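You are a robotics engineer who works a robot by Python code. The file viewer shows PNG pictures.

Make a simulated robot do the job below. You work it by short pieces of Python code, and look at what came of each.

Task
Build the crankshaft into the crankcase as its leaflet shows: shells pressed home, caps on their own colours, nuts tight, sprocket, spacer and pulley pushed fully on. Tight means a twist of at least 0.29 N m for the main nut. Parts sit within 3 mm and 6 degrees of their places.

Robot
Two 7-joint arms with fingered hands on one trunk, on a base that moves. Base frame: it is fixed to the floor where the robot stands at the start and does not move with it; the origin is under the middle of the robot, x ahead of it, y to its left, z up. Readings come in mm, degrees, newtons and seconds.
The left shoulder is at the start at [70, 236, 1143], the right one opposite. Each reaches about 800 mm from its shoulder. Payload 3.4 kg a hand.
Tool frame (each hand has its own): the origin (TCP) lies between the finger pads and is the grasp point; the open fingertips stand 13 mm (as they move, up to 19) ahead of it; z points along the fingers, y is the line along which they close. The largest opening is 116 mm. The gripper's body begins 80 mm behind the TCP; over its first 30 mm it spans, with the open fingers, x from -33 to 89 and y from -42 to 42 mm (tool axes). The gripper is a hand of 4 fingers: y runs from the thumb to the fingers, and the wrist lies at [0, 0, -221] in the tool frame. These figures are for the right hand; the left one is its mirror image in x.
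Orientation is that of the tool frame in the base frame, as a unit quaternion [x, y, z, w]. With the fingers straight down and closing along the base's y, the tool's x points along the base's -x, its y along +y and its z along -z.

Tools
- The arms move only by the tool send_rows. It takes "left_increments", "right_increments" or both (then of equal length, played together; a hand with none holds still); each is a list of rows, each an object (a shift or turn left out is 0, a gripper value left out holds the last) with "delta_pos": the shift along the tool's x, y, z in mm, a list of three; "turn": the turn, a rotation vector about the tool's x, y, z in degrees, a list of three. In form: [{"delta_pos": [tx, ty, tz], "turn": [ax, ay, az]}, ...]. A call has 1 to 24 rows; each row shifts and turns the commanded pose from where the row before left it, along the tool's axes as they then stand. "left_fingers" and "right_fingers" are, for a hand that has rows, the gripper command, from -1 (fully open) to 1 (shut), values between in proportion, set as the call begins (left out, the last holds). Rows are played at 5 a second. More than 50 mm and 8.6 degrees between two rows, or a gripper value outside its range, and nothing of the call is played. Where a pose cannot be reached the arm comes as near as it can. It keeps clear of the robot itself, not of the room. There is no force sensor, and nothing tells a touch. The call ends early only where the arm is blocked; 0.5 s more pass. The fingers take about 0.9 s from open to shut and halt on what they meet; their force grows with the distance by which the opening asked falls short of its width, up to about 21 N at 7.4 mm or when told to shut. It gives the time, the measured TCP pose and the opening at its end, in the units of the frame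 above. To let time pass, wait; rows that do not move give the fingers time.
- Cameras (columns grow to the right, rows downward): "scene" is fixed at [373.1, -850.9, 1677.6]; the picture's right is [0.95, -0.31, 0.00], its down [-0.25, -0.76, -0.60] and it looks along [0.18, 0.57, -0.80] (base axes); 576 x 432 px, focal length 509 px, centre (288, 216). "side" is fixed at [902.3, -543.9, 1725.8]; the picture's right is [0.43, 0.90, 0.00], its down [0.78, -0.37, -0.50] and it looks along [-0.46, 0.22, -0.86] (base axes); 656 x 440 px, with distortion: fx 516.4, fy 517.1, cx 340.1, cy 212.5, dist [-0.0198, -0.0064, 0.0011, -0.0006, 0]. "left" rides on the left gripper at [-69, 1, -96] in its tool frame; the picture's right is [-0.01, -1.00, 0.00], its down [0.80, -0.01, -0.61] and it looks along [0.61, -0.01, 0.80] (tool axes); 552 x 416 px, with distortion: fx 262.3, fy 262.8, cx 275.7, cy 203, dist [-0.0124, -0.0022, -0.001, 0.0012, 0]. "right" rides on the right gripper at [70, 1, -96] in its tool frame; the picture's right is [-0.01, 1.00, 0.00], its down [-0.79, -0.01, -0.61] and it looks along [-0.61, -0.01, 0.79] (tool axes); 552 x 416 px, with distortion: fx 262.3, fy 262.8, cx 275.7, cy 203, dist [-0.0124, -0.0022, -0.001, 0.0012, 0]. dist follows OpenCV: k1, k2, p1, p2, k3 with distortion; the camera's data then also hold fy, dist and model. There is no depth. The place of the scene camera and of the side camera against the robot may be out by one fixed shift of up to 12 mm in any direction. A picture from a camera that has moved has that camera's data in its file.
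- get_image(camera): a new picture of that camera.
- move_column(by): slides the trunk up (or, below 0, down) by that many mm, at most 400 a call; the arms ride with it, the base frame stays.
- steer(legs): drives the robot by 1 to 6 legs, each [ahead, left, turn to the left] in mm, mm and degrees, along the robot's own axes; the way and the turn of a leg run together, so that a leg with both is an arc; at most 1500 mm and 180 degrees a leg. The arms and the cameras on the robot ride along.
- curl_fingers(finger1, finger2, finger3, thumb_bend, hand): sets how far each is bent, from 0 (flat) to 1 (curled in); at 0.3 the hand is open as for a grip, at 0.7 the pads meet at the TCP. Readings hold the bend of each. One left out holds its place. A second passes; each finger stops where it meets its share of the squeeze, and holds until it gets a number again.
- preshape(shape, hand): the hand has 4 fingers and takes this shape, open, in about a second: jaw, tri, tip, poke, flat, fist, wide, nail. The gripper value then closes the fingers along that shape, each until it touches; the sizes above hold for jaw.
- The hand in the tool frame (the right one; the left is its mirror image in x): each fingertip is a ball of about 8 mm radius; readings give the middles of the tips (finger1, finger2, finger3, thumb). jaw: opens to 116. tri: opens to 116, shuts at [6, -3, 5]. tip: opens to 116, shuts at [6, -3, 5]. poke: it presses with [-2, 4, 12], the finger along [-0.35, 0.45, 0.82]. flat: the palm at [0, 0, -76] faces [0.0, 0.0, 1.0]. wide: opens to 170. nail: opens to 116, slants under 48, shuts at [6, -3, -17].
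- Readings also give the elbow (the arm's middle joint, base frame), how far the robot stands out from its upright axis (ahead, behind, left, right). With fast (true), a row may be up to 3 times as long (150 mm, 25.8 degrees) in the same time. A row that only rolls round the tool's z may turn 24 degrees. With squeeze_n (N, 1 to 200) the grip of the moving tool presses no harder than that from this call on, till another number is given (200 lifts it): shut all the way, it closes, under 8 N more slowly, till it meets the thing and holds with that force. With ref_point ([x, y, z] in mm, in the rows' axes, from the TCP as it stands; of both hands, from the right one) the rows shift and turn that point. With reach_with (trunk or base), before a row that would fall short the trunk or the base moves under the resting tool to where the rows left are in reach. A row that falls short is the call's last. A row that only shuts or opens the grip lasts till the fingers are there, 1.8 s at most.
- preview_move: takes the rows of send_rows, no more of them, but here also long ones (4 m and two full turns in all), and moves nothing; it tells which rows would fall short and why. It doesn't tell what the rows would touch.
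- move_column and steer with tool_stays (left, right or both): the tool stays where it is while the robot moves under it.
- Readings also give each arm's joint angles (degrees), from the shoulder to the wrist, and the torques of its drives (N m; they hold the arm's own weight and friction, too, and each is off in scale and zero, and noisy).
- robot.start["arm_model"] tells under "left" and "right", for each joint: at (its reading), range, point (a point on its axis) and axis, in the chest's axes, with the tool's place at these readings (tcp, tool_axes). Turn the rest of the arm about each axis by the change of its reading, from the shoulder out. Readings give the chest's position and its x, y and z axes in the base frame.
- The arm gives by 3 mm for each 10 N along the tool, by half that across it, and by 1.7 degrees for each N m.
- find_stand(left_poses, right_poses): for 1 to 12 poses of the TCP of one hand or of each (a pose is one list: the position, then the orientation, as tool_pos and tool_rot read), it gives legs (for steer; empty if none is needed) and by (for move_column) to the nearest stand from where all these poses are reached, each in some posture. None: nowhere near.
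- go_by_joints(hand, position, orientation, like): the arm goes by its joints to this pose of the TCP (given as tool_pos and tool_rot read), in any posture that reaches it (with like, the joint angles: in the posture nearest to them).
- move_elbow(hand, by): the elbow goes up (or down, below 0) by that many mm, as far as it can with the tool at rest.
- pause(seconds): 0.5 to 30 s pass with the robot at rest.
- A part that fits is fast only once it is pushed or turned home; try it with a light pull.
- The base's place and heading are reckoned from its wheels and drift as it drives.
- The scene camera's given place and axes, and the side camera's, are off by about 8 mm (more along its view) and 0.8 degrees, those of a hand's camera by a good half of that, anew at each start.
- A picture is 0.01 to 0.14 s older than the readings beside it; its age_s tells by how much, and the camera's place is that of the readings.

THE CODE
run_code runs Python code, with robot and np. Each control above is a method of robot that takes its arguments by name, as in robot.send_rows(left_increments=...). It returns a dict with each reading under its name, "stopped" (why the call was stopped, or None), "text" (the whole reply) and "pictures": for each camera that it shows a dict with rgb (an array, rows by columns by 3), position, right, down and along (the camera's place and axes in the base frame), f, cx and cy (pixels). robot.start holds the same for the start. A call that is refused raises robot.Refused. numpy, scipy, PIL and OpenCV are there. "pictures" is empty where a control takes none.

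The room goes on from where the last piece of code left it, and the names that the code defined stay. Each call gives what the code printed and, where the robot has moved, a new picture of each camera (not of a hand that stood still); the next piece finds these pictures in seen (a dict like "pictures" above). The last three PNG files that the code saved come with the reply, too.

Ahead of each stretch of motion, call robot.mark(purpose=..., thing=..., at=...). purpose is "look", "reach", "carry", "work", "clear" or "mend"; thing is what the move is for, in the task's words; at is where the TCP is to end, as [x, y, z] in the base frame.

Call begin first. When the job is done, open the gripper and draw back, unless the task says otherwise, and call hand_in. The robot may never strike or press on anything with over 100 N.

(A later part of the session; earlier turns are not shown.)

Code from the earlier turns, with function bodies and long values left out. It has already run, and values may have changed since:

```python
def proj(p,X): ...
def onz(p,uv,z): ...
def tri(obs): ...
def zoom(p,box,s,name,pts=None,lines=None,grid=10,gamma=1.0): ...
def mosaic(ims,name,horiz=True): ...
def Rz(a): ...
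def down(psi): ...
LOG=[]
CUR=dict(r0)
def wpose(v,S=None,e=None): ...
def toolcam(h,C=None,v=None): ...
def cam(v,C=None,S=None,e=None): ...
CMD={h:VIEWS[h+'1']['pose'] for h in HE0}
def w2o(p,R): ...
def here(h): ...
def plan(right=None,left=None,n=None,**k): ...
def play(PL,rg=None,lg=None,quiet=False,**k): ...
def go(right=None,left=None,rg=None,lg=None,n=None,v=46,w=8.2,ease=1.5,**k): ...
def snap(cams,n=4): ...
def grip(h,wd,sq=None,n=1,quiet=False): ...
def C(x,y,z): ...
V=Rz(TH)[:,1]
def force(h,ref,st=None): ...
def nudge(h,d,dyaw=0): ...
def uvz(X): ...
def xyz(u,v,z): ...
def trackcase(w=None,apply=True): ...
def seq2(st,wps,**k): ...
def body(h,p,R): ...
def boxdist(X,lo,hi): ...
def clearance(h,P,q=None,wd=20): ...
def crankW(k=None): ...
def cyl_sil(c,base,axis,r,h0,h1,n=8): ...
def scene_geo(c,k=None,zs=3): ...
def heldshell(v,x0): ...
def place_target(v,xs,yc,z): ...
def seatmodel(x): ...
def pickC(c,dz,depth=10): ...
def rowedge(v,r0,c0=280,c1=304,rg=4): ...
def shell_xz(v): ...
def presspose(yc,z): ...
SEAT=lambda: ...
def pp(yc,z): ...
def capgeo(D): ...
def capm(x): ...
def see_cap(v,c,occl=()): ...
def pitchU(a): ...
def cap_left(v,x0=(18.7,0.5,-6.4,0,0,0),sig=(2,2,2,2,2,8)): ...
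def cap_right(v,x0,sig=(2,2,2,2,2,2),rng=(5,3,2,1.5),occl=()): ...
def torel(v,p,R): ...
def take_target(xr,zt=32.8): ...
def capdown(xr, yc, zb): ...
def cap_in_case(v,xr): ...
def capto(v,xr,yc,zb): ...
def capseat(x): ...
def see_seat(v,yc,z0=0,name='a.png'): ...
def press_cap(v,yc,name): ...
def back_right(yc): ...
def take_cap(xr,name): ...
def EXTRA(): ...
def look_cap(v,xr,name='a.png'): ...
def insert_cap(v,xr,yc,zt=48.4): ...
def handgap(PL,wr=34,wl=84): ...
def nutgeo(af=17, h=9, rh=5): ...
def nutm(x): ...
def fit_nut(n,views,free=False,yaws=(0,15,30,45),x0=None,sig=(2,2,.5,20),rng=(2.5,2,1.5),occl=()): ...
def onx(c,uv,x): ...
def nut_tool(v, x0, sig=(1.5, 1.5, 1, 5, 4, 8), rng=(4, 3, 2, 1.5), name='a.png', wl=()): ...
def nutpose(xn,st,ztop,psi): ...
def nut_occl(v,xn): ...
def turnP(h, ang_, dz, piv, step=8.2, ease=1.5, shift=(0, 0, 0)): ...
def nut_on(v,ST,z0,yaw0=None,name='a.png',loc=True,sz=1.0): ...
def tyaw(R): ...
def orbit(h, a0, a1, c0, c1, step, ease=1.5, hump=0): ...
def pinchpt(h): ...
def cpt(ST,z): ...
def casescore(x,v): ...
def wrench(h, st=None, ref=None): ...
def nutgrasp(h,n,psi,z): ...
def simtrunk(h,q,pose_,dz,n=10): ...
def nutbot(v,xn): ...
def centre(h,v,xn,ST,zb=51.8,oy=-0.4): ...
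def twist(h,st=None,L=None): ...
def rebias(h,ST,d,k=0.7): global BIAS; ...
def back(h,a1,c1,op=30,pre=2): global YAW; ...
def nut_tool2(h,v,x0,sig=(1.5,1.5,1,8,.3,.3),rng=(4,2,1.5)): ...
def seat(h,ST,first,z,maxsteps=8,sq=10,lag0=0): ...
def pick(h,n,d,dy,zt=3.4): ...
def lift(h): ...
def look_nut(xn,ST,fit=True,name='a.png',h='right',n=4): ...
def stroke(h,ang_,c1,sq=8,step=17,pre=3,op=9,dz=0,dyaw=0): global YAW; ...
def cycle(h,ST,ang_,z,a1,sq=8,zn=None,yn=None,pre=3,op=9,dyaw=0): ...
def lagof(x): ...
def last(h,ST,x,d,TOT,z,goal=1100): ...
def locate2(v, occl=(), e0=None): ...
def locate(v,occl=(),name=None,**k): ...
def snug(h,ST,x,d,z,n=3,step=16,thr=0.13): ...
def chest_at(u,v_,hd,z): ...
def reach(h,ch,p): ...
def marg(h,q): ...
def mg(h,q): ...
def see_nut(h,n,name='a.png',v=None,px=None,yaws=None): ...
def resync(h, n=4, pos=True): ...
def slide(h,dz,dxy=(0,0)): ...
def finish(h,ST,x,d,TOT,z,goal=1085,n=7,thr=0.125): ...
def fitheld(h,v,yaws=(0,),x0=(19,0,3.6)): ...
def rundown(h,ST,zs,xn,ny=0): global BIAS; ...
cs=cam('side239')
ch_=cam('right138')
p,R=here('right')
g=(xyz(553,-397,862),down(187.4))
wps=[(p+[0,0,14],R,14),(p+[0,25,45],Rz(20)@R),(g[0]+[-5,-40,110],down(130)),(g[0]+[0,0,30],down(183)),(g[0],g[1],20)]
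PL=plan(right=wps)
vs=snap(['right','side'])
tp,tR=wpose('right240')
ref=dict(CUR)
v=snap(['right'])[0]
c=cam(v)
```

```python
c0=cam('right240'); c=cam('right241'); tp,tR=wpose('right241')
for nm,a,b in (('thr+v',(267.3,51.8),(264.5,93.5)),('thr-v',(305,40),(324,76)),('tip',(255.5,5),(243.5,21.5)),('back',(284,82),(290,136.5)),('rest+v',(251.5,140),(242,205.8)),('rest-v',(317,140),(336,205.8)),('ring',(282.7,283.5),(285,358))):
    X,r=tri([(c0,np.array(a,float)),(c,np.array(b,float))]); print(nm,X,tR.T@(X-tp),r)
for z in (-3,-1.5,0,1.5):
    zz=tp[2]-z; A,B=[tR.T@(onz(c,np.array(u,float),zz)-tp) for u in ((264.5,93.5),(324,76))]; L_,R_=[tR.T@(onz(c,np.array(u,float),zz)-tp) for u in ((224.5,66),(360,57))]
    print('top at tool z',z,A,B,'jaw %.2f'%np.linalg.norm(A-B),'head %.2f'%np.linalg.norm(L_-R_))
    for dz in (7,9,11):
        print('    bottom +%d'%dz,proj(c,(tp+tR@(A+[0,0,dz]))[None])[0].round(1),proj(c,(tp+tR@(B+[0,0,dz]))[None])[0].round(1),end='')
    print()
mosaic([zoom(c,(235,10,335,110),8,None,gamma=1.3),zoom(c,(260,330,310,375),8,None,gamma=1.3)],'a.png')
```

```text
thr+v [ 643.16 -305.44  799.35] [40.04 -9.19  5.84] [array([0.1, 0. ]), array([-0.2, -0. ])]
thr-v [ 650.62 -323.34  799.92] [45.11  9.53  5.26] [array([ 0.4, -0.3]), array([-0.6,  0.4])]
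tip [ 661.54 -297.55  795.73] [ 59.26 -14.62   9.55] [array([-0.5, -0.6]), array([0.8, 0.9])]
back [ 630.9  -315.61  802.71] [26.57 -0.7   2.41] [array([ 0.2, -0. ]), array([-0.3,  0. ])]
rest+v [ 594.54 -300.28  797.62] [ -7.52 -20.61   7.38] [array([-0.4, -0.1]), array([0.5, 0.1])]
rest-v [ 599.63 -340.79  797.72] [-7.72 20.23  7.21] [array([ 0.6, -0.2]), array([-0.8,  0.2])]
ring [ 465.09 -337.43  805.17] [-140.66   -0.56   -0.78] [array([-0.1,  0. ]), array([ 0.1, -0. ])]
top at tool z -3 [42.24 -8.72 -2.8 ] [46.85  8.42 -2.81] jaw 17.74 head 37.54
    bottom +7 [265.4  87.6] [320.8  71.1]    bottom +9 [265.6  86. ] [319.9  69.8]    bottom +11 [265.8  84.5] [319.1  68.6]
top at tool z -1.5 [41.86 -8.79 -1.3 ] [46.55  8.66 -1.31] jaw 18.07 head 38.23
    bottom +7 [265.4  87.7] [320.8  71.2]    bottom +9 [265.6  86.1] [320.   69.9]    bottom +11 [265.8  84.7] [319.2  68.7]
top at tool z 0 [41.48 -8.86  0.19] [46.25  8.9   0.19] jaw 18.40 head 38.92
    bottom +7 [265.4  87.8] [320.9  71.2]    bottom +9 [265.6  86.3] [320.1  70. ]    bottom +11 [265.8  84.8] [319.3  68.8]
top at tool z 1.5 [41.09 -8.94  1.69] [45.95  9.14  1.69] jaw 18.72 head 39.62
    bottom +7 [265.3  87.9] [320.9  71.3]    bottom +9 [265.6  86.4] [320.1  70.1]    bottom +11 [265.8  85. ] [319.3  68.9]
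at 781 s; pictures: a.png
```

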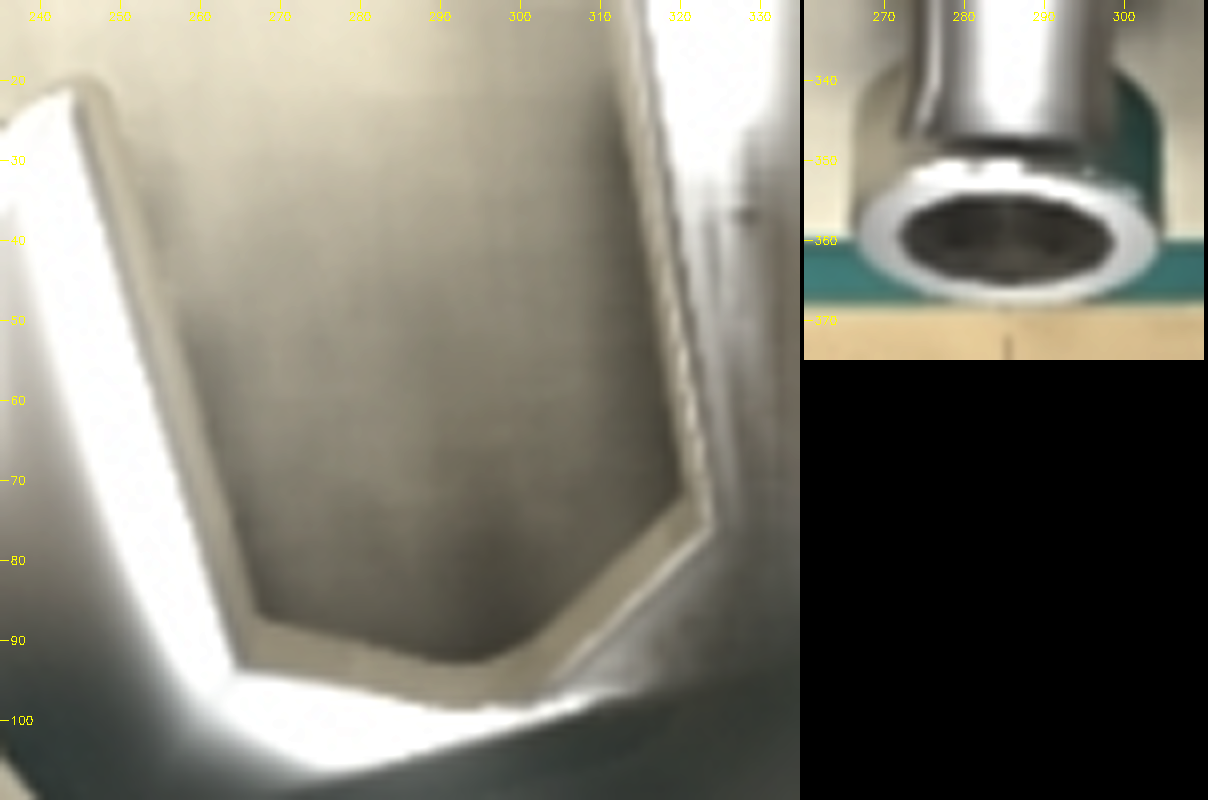

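```python
SPAN0=dict(cmd=here('right'),view='right241')
grip('right',4,sq=9,n=3); grip('right',2,sq=21,n=1)
v1=snap(['right'])[0]; SPAN0['gripped']=v1
robot.mark(purpose='carry',thing='spanner',at=[float(x) for x in w2o(C(-80,84,45),down(0))[0]])
p,R=here('right'); go(right=[(p+[0,0,16],R,8),(p+[0,0,45],R,15)]); print(CUR['right_fingertips'],wrench('right'))
v=snap(['right'])[0]; mosaic([zoom(cam(v1),(200,0,380,380),2.6,None,gamma=1.3,grid=20),zoom(cam(v),(200,0,380,380),2.6,None,gamma=1.3,grid=20)],'a.png')
```

```text
right t 782.3 w [ 604.64 -321.8   801.8 ] meas-cmd [1.11 0.37 0.1 ] [ 0.01 -0.11  0.02] grip 8.1 
   q [41.0, 84.5, -71.5, 104.1, -102.7, 61.7, -54.6] tq [6.38, 8.39, 5.46, 1.27, 0.1, -0.05, 0.04] chest z 1207.2
   tips [[18.8, 11.7, 0.8], [-19.5, 6.6, 1.5], [-18.9, -2.4, -0.3], [19.1, -1.8, 1.9]]
right t 783.7 w [ 604.44 -321.79  802.2 ] meas-cmd [0.91 0.37 0.5 ] [ 0.13 -0.22  0.02] grip 2.8 
   q [41.0, 84.6, -71.5, 104.1, -102.7, 61.6, -54.6] tq [6.9, 8.0, 5.62, 1.09, 0.02, 0.0, -0.01] chest z 1207.3
   tips [[18.8, 11.0, 2.4], [-19.2, 6.4, 1.2], [-19.6, -1.5, 1.2], [18.6, 0.1, 1.2]]
views ['right242']
right t 785.6 w [ 604.64 -321.5   845.8 ] meas-cmd [ 1.11  0.67 -0.9 ] [ 0.13 -0.22  0.02] grip 1.4 
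   q [43.5, 89.1, -68.2, 108.9, -99.3, 66.6, -55.0] tq [6.97, 8.22, 6.02, 0.83, 0.1, 0.08, -0.01] chest z 1207.3
[[18.4, 10.8, 1.9], [-18.9, 5.9, 3.4], [-18.3, 0.5, 0.9], [19.1, 1.3, 0.8]] [ 0.05 -0.13 -0.01]
views ['right243']
at 786 s; pictures: scene, right, side, a.png
```

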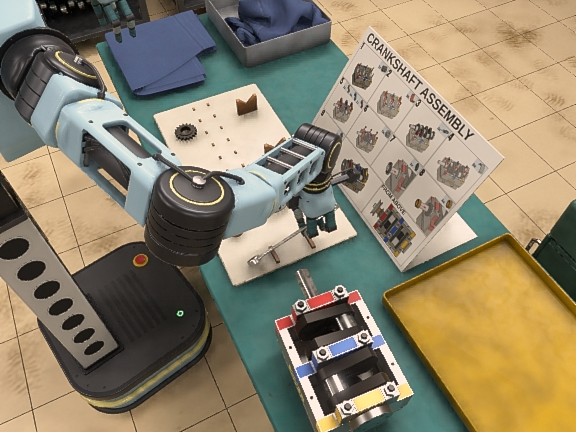

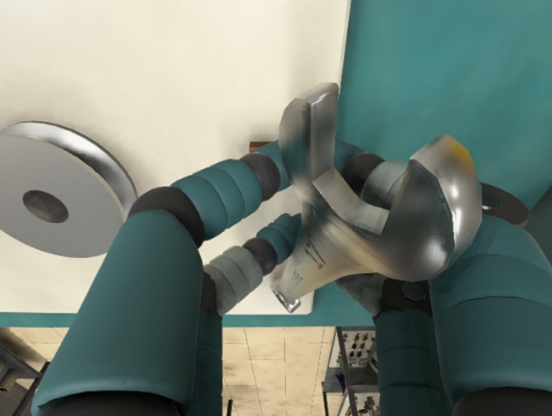

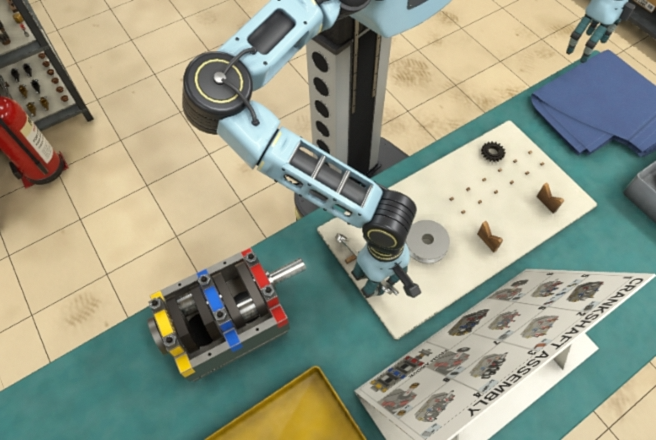

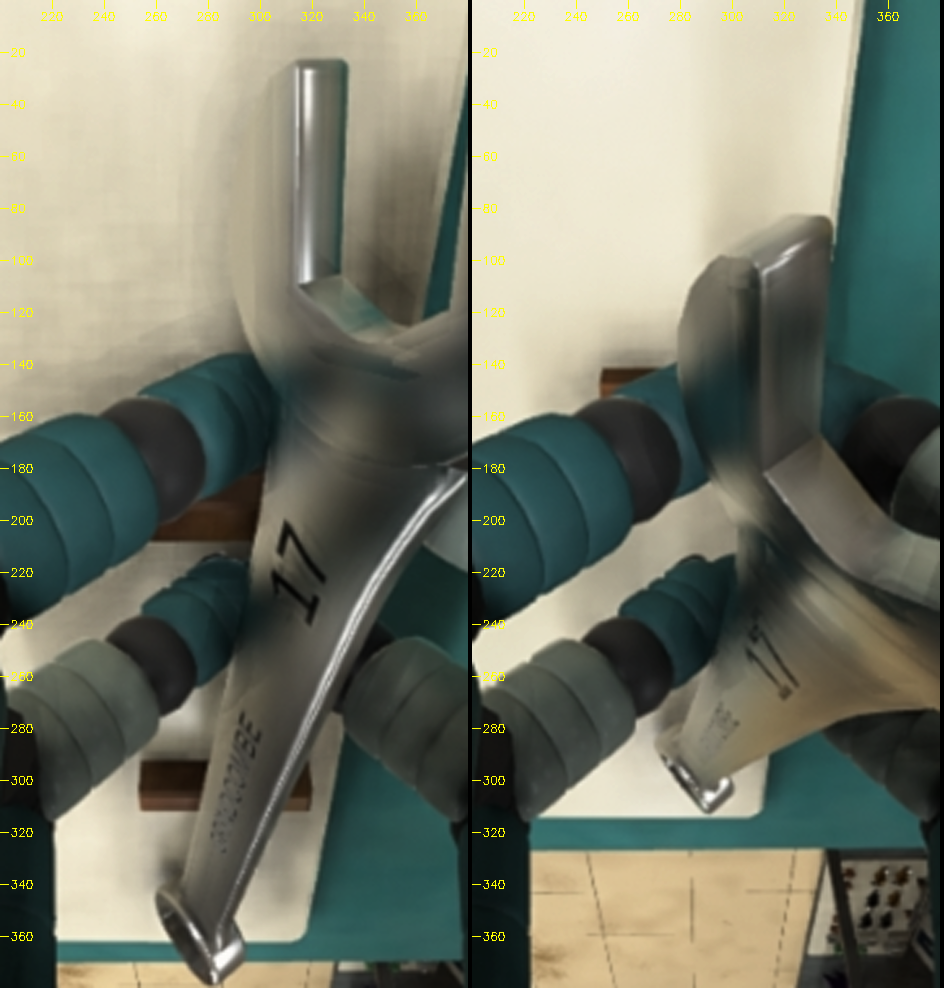

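```python
robot.mark(purpose='mend',thing='spanner',at=[float(x) for x in w2o(*SPAN0['cmd'])[0]])
p,R=SPAN0['cmd']; go(right=[(p+[0,0,14],R,10),(p+[0,0,1.5],R,6)]); print(CUR['right_fingertips'],wrench('right'))
vs=snap(['right','side','scene']); mosaic([zoom(cam(vs[0]),(200,0,500,380),2.2,None,gamma=1.3,grid=20),zoom(cam(vs[2]),(230,200,360,290),5,None,gamma=1.3,grid=20)],'a.png')
```

```text
right t 787.4 w [ 604.95 -320.8   803.6 ] meas-cmd [1.41 1.37 0.4 ] [ 0.13 -0.22  0.02] grip 1.4 
   q [40.3, 84.6, -70.4, 104.1, -102.6, 62.0, -54.7] tq [6.27, 7.7, 5.43, 0.85, -0.05, -0.05, 0.05] chest z 1207.3
[[18.4, 10.8, 1.9], [-18.9, 5.9, 3.4], [-18.3, 0.5, 0.9], [19.1, 1.3, 0.8]] [-0.04  0.09  0.05]
views ['right244', 'side244', 'scene244']
at 787 s; pictures: scene, right, side, a.png
```

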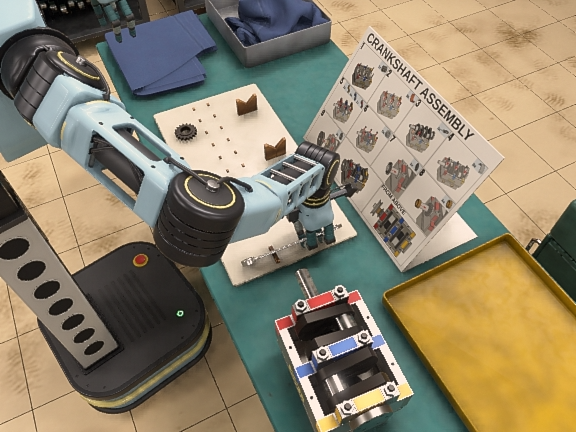

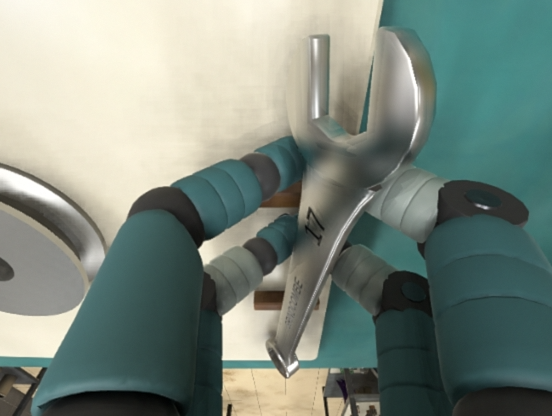

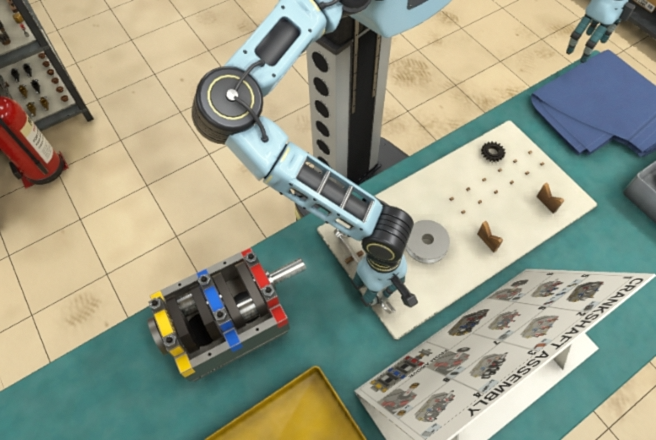

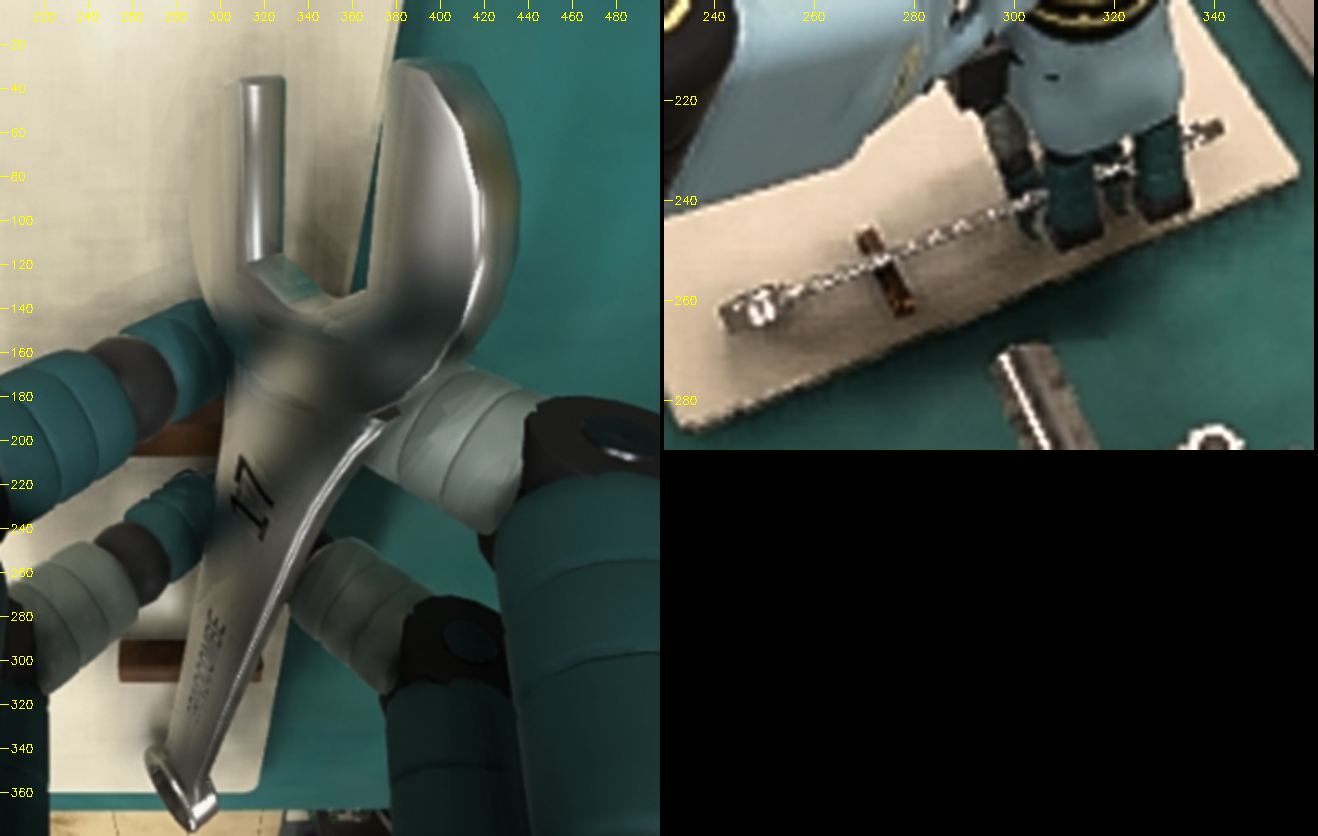

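```python
play({'right':[w2o(*nudge('right',[0,-3,0]))]*2},rg=14,squeeze_n=5); print(CUR['right_fingertips'])
play({'right':[w2o(*nudge('right',[0,1.5,0])),w2o(*nudge('right',[0,3,0]))]+[w2o(*nudge('right',[0,3,0]))]},rg=38); print(CUR['right_fingertips'])
vs=snap(['right','scene']); mosaic([zoom(cam(vs[0]),(200,0,400,380),2.2,None,gamma=1.3,grid=20),zoom(cam(vs[1]),(230,200,360,290),5,None,gamma=1.3,grid=20)],'a.png')
```

```text
right t 788.4 w [ 605.4  -317.31  804.5 ] meas-cmd [2.24 1.9  1.3 ] [ 0.13 -0.22  0.02] grip 14.6 
   q [40.5, 84.3, -70.2, 104.4, -102.8, 62.4, -54.2] tq [7.03, 7.5, 5.47, 0.97, 0.05, -0.01, -0.02] chest z 1207.3
[[18.6, 15.5, 4.3], [-19.2, 15.8, 5.1], [-19.3, -15.0, 5.1], [18.9, -15.2, 5.1]]
right t 789.4 w [ 605.86 -319.91  804.7 ] meas-cmd [2.31 2.27 1.5 ] [ 0.13 -0.22  0.02] grip 38.1 
   q [40.3, 84.5, -70.3, 104.2, -102.6, 62.1, -54.5] tq [6.07, 8.26, 5.3, 1.25, 0.08, -0.08, 0.03] chest z 1207.3
[[19.3, 27.5, 5.2], [-19.3, 27.2, 5.0], [-18.7, -26.9, 5.2], [18.5, -26.8, 4.6]]
views ['right245', 'scene245']
at 789 s; pictures: scene, right, side, a.png
```

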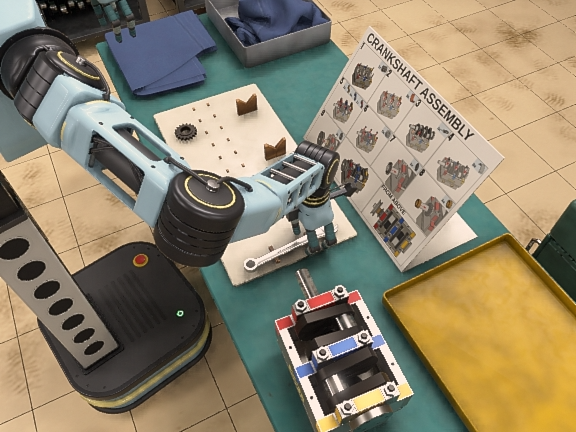

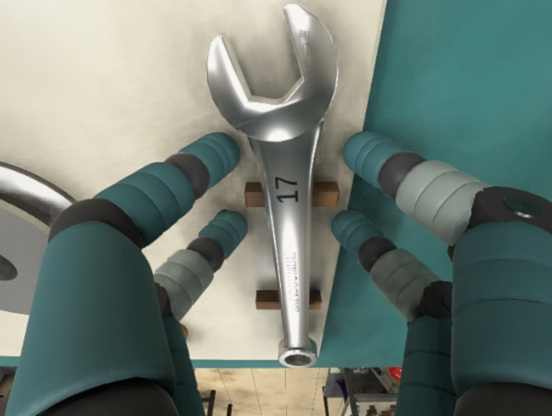

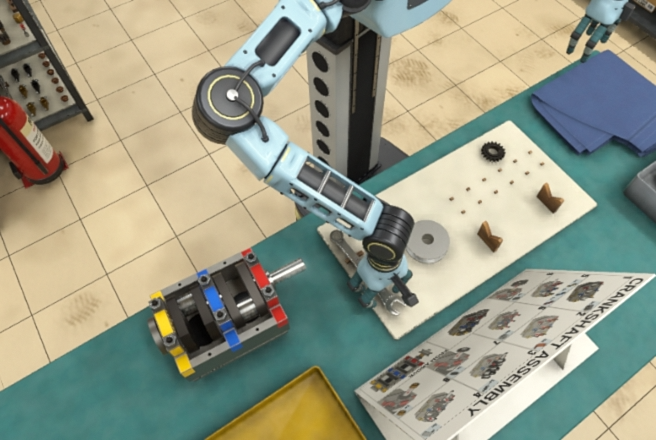

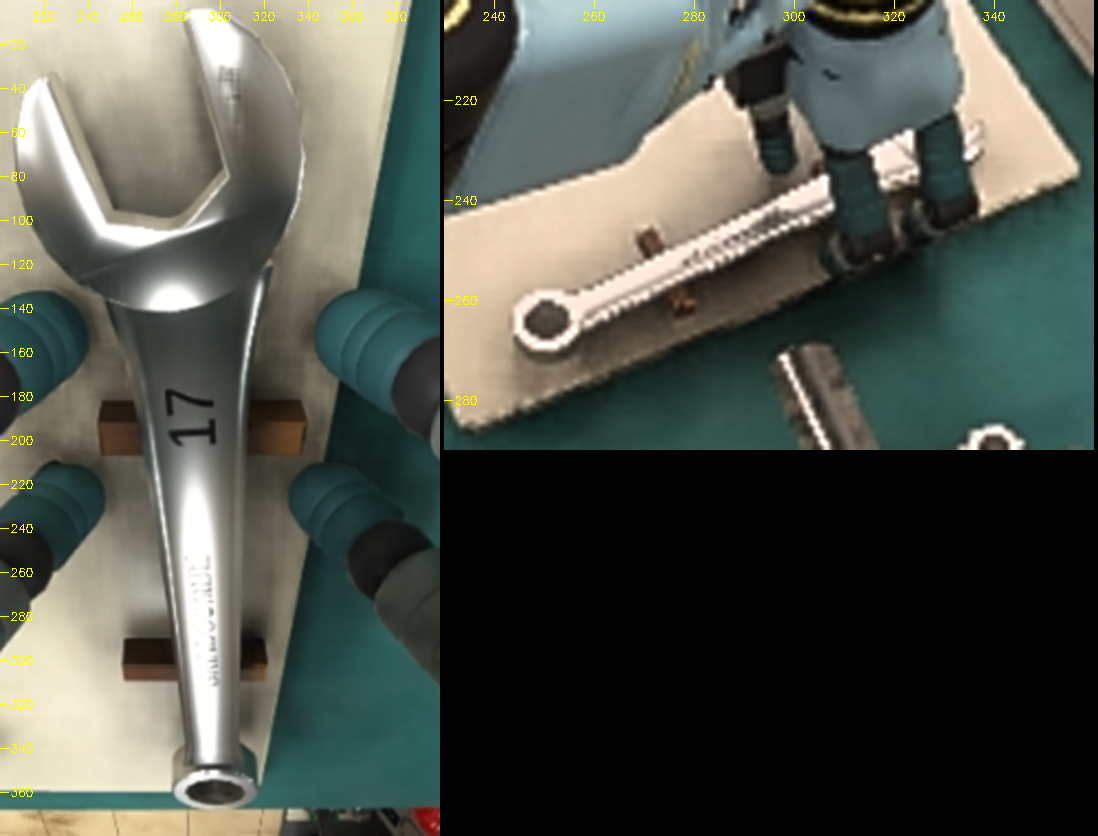

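```python
c=cam('right245'); tp,tR=wpose('right245'); print(tp)
a=zoom(c,(235,172,350,215),9,None,gamma=1.2); b=zoom(c,(245,280,330,375),9,None,gamma=1.2); mosaic([a,b],'a.png',horiz=False)
for v,X in (('left126',[500,-335,802.]),('left121',[500,-335,802.]),('left60',[600,-312,802.]),('right228',[520,-335,802.])):
    cc=cam(v); X=np.array(X); print(v,'px per mm of height',(proj(cc,(X+[0,0,1])[None])-proj(cc,X[None]))[0],'per mm of v',(proj(cc,(X+V)[None])-proj(cc,X[None]))[0])
mosaic([zoom(cam('left126'),(222,228,342,283),10,None,gamma=1.0,grid=5),zoom(cam('left121'),(228,180,348,232),10,None,gamma=1.0,grid=5)],'b.png',horiz=False)
zoom(cam('right244'),(260,170,400,380),5,'c.png',gamma=1.0)
```

```text
[ 605.73 -318.64  805.05]
left126 px per mm of height [0.09 1.22] per mm of v [ 0.3  -1.01]
left121 px per mm of height [0.05 0.79] per mm of v [ 0.22 -0.96]
left60 px per mm of height [-0.17  0.92] per mm of v [-0.2  -0.55]
right228 px per mm of height [0.71 0.39] per mm of v [1.04 0.09]
at 789 s; pictures: a.png, b.png, c.png
```

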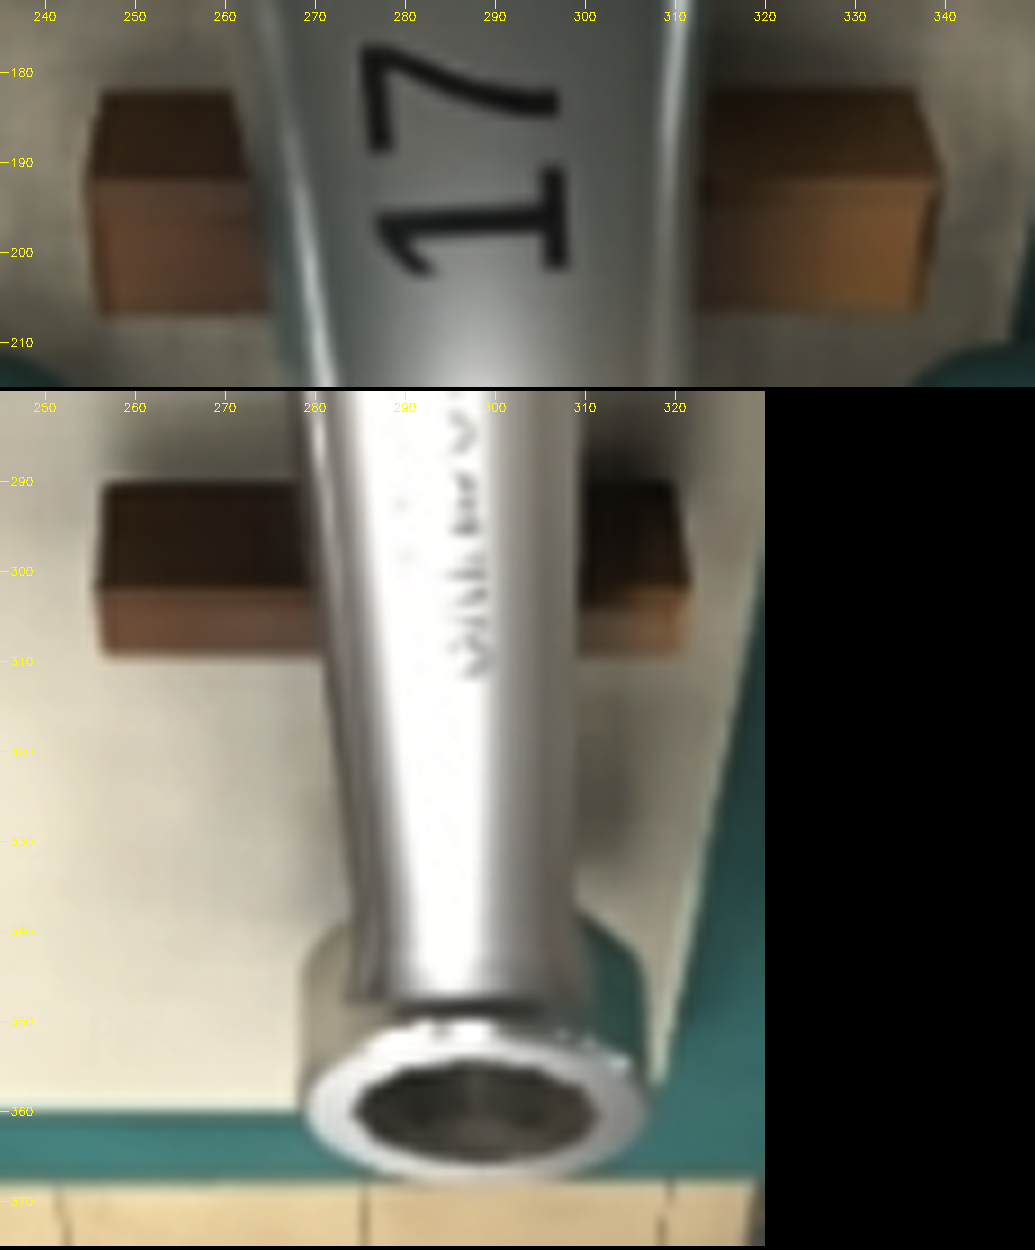

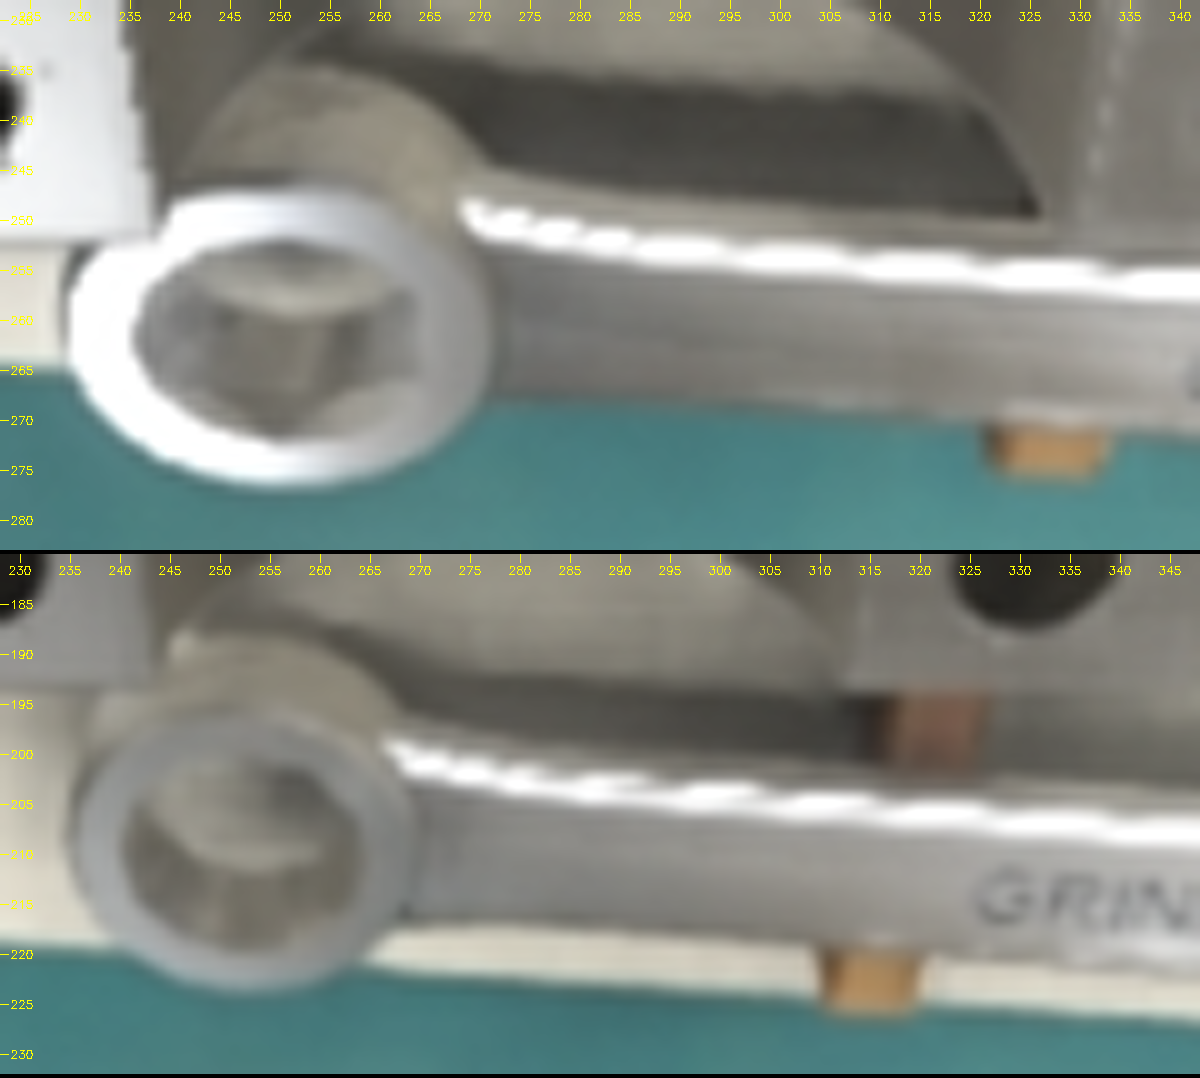

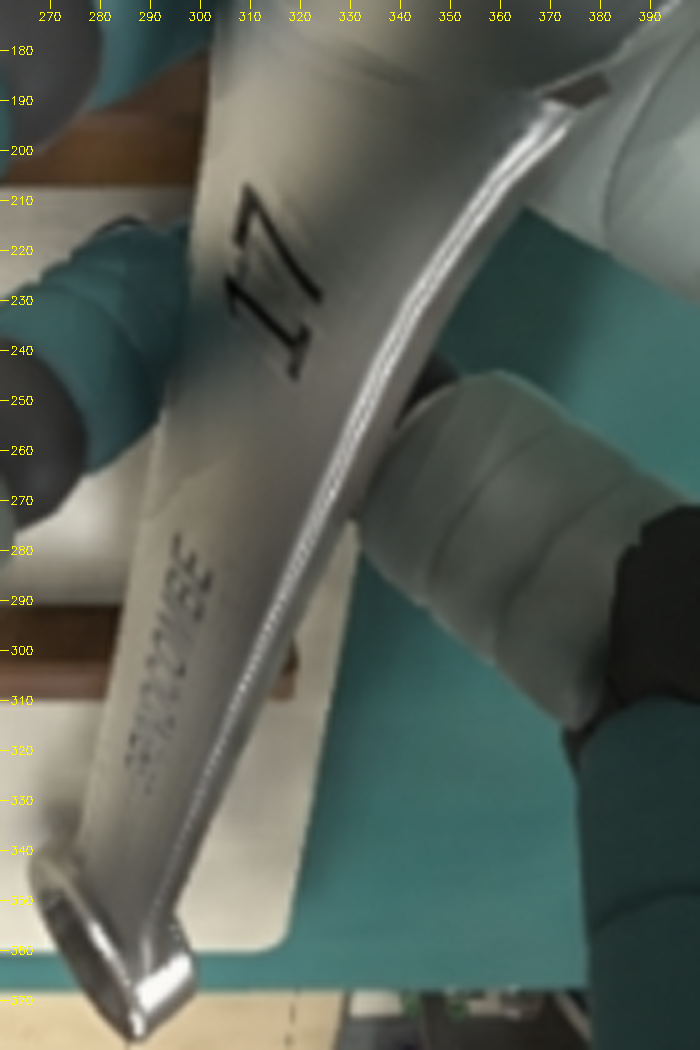

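```python
tc=toolcam('right',v='right245'); print({k:tc[k] for k in tc if k not in('rgb',)})
for ztray in (13.5,14.5,15.5):
    o=[]
    for (bl,br,tl,tr_) in (((246.3,182.2),(337,182),(244.3,191.8),(339.7,191.8)),((256.5,290),(319.7,290),(255.3,302),(321.8,301.8))):
        B=[onz(tc,np.array(u),ztray) for u in (bl,br)]; zs=np.arange(0,12,.1); xs=[np.mean([onz(tc,np.array(u),z)[0] for u in (tl,tr_)]) for z in zs]; z=zs[np.argmin(np.abs(np.array(xs)-np.mean([b[0] for b in B])))]
        T_=[onz(tc,np.array(u),z) for u in (tl,tr_)]; o.append('x %.1f len %.1f/%.1f top z %.1f h %.1f'%(B[0][0],np.linalg.norm(B[0]-B[1]),np.linalg.norm(T_[0]-T_[1]),z,ztray-z))
    print(ztray,o)
for row,(a,b) in ((150,(252,316.5)),(175,(259.8,313.5)),(210,(265.3,312.3)),(285,(277.5,309.7)),(330,(283,309))):
    A,B=[onz(tc,np.array((u,row),float),3.5) for u in (a,b)]; print(row,'x %.1f y %.1f %.1f mid %.1f w %.1f'%(A[0],A[1],B[1],(A[1]+B[1])/2,B[1]-A[1]))
print([ (l['clock'],l['right_tool_pos'][2]) for l in LOG[-9:]], CMD['right'][0][2])
```

```text
{'position': array([ 63.12,  -4.72, -84.23]), 'right': array([-0.01,  1.  ,  0.01]), 'down': array([-0.8, -0. , -0.6]), 'along': array([-0.6 , -0.01,  0.8 ]), 'f': 262.3, 'cx': 275.7, 'cy': 203.0, 'fy': 262.8, 'dist': array([-0.01, -0.  , -0.  ,  0.  ,  0.  ]), 'model': 'radial', 'age_s': 0.042}
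13.5 ['x 0.9 len 39.9/39.8 top z 6.0 h 7.5', 'x -78.5 len 39.4/39.8 top z 5.3 h 8.2']
14.5 ['x 0.3 len 40.3/40.2 top z 6.9 h 7.6', 'x -80.0 len 39.8/40.2 top z 6.2 h 8.3']
15.5 ['x -0.4 len 40.7/40.6 top z 7.8 h 7.7', 'x -81.4 len 40.2/40.6 top z 7.1 h 8.4']
150 x 21.1 y -14.3 9.2 mid -2.5 w 23.5
175 x 10.5 y -11.9 8.9 mid -1.5 w 20.8
210 x -6.8 y -10.4 9.7 mid -0.3 w 20.1
285 x -59.4 y -5.5 12.2 mid 3.3 w 17.7
330 x -108.6 y -2.2 15.0 mid 6.4 w 17.2
[(774.4, 955.0), (779.1, 865.3), (780.6, 803.9), (782.3, 801.8), (783.7, 802.2), (785.6, 845.8), (787.4, 803.6), (788.4, 804.5), (789.4, 804.7)] 803.2000000000005
at 789 s; pictures: none, as the robot has not moved
```

```python
robot.mark(purpose='reach',thing='spanner',at=[float(x) for x in CMD['right'][0]+[0,0,1.7]])
play({'right':[w2o(*nudge('right',[0,-0.9,-1.9],3.7))]*2},rg=27,squeeze_n=5)
grip('right',13,sq=5,n=2)
v=snap(['right'])[0]; zoom(cam(v),(190,0,390,380),2.6,'a.png',gamma=1.3,grid=20)
```

```text
right t 790.5 w [ 604.77 -319.4   804.9 ] meas-cmd [ 1.34  1.88 -0.2 ] [ 0.13 -0.1  -0.24] grip 27.4 
   q [40.3, 84.6, -70.2, 104.4, -102.6, 62.3, -58.0] tq [6.84, 8.19, 5.27, 1.13, 0.01, -0.03, 0.03] chest z 1207.6
right t 791.5 w [ 604.77 -319.6   804.7 ] meas-cmd [ 1.34  1.68 -0.4 ] [ 0.13 -0.1  -0.24] grip 18.6 
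   q [40.3, 84.6, -70.2, 104.4, -102.6, 62.3, -58.0] tq [6.54, 7.8, 5.66, 1.03, 0.02, -0.06, 0.01] chest z 1207.6
   tips [[19.1, 17.1, 4.7], [-18.9, 14.8, 4.7], [-18.4, -14.8, 3.9], [19.5, -16.5, 4.9]]
views ['right246']
at 792 s; pictures: scene, right, side, a.png
```

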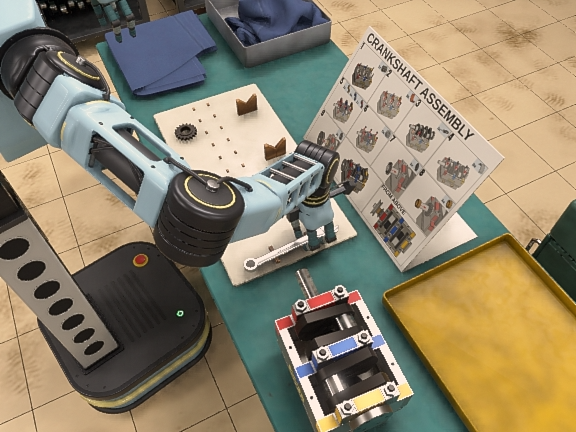

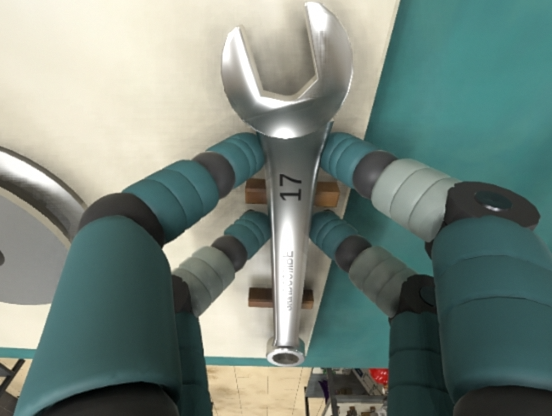

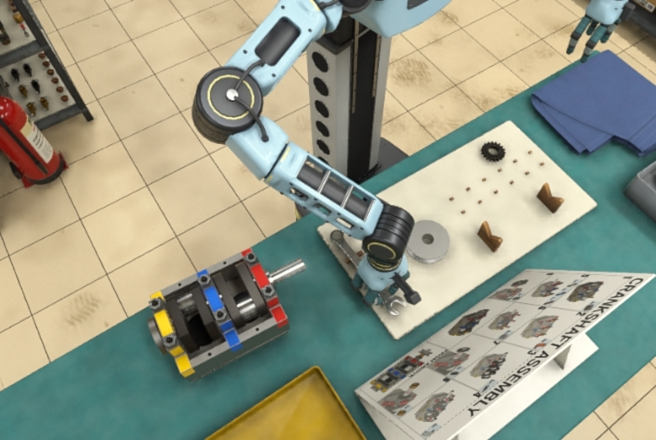

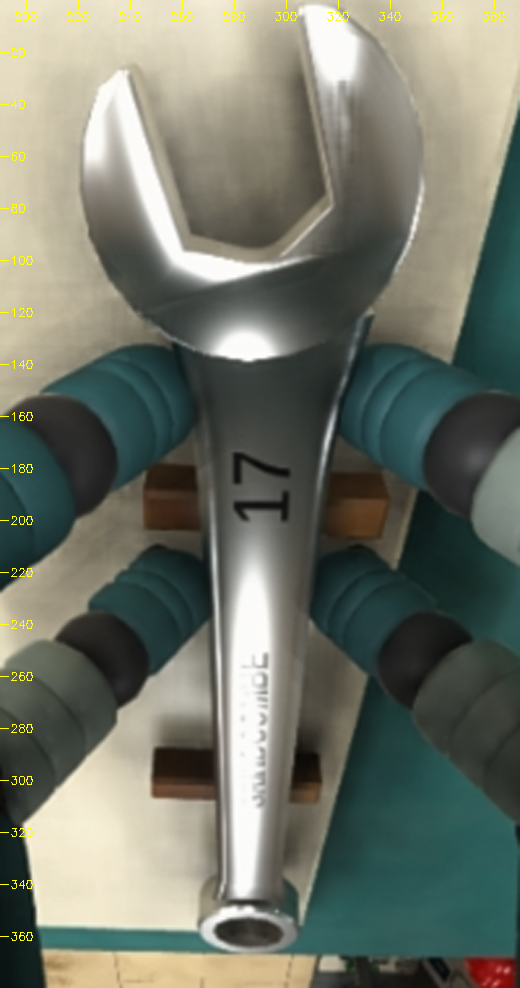

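```python
grip('right',9,sq=10,n=2)
v=snap(['right'])[0]; mosaic([zoom(cam('right246'),(190,0,390,380),2.6,None,gamma=1.3,grid=20),zoom(cam(v),(190,0,390,380),2.6,None,gamma=1.3,grid=20)],'a.png')
```

```text
right t 792.6 w [ 604.87 -319.6   804.6 ] meas-cmd [ 1.44  1.68 -0.5 ] [ 0.13 -0.1  -0.24] grip 8.5 
   q [40.3, 84.6, -70.2, 104.4, -102.6, 62.2, -58.0] tq [6.95, 8.4, 5.63, 1.09, 0.04, 0.01, 0.01] chest z 1207.6
   tips [[19.2, 6.2, 3.2], [-19.0, 4.4, 0.7], [-18.7, -4.2, 1.2], [19.2, -7.8, 2.9]]
views ['right247']
at 793 s; pictures: scene, right, side, a.png
```

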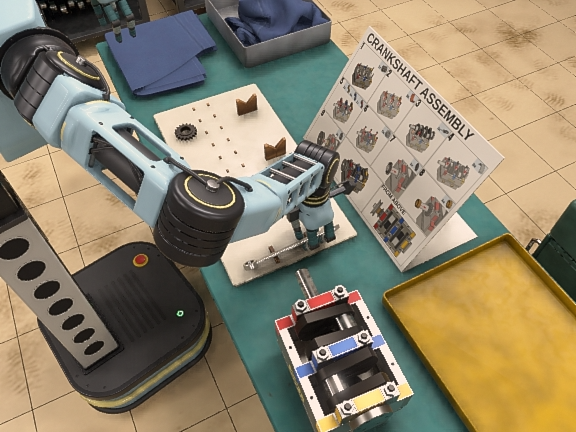

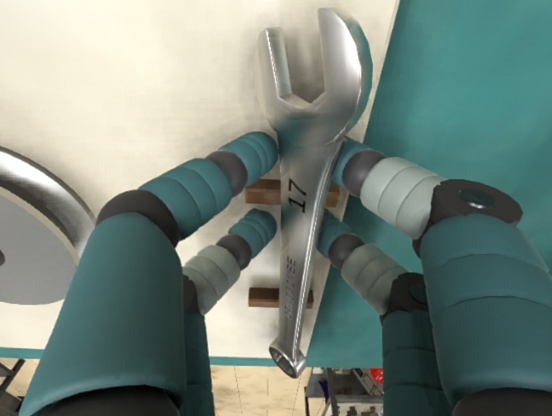

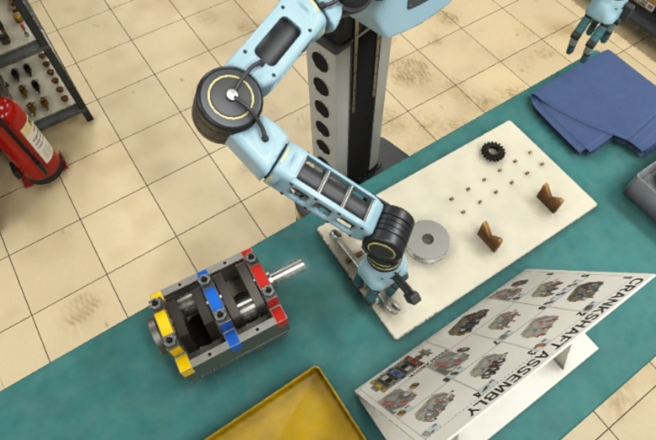

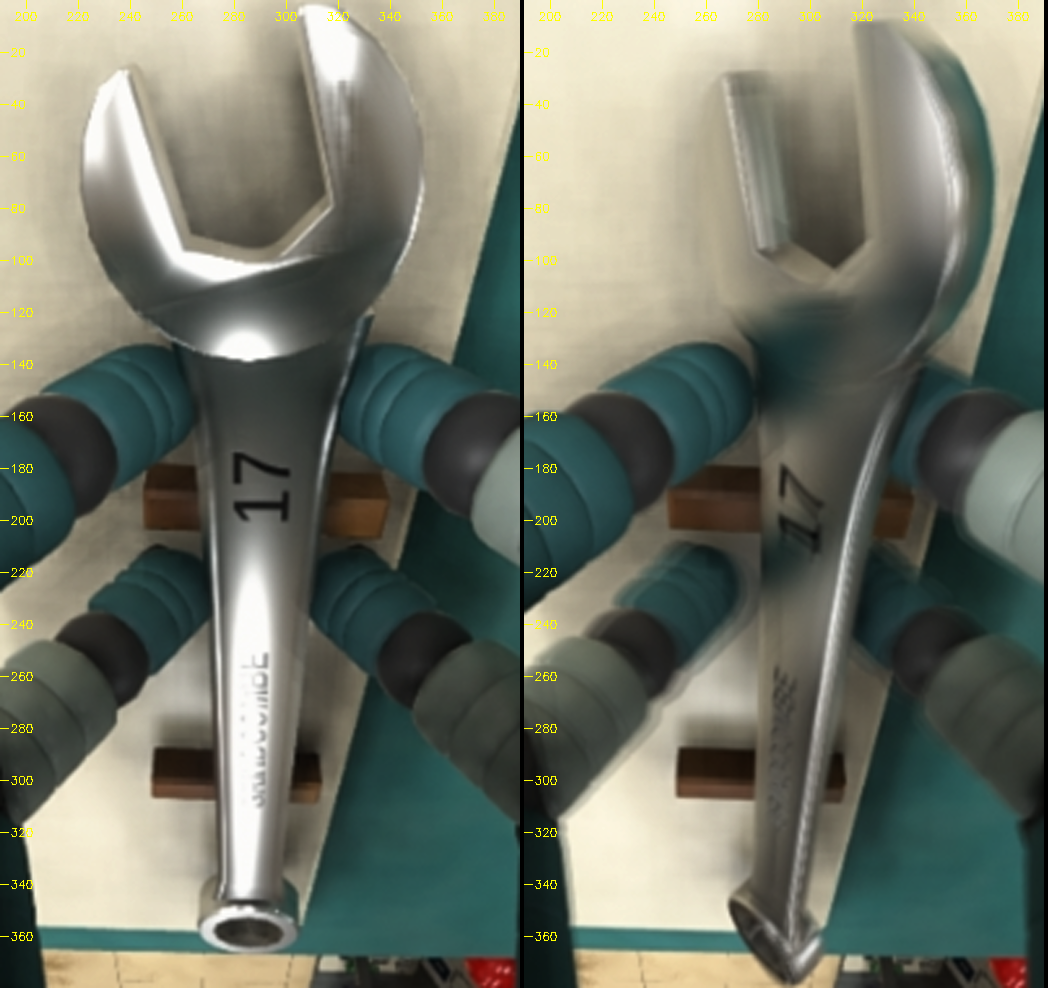

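```python
robot.mark(purpose='mend',thing='spanner',at=[float(x) for x in CMD['right'][0]+[0,0,2.5]])
play({'right':[CMD['right']]*2},rg=15,squeeze_n=5)
play({'right':[CMD['right'],w2o(*nudge('right',[0,0,-2.8]))]},rg=32); print(CUR['right_fingertips'])
v=snap(['right'])[0]; zoom(cam(v),(190,0,390,380),2.6,'a.png',gamma=1.3,grid=20)
```

```text
right t 794.1 w [ 604.77 -319.6   804.8 ] meas-cmd [ 1.34  1.68 -0.3 ] [ 0.13 -0.1  -0.24] grip 13.8 
   q [40.3, 84.6, -70.2, 104.4, -102.6, 62.3, -58.0] tq [6.77, 8.11, 5.46, 1.21, 0.03, -0.02, 0.03] chest z 1207.6
right t 795.4 w [ 605.54 -321.31  807.8 ] meas-cmd [ 2.14 -0.02 -0.1 ] [ 0.13 -0.1  -0.24] grip 30.2 
   q [40.5, 84.8, -70.0, 104.5, -102.3, 62.6, -58.2] tq [6.86, 8.38, 5.56, 1.28, 0.09, 0.03, -0.01] chest z 1207.6
[[19.0, 24.7, 5.7], [-19.8, 24.9, 4.7], [-19.8, -23.6, 4.9], [18.7, -23.8, 5.0]]
views ['right248']
at 795 s; pictures: scene, right, side, a.png
```

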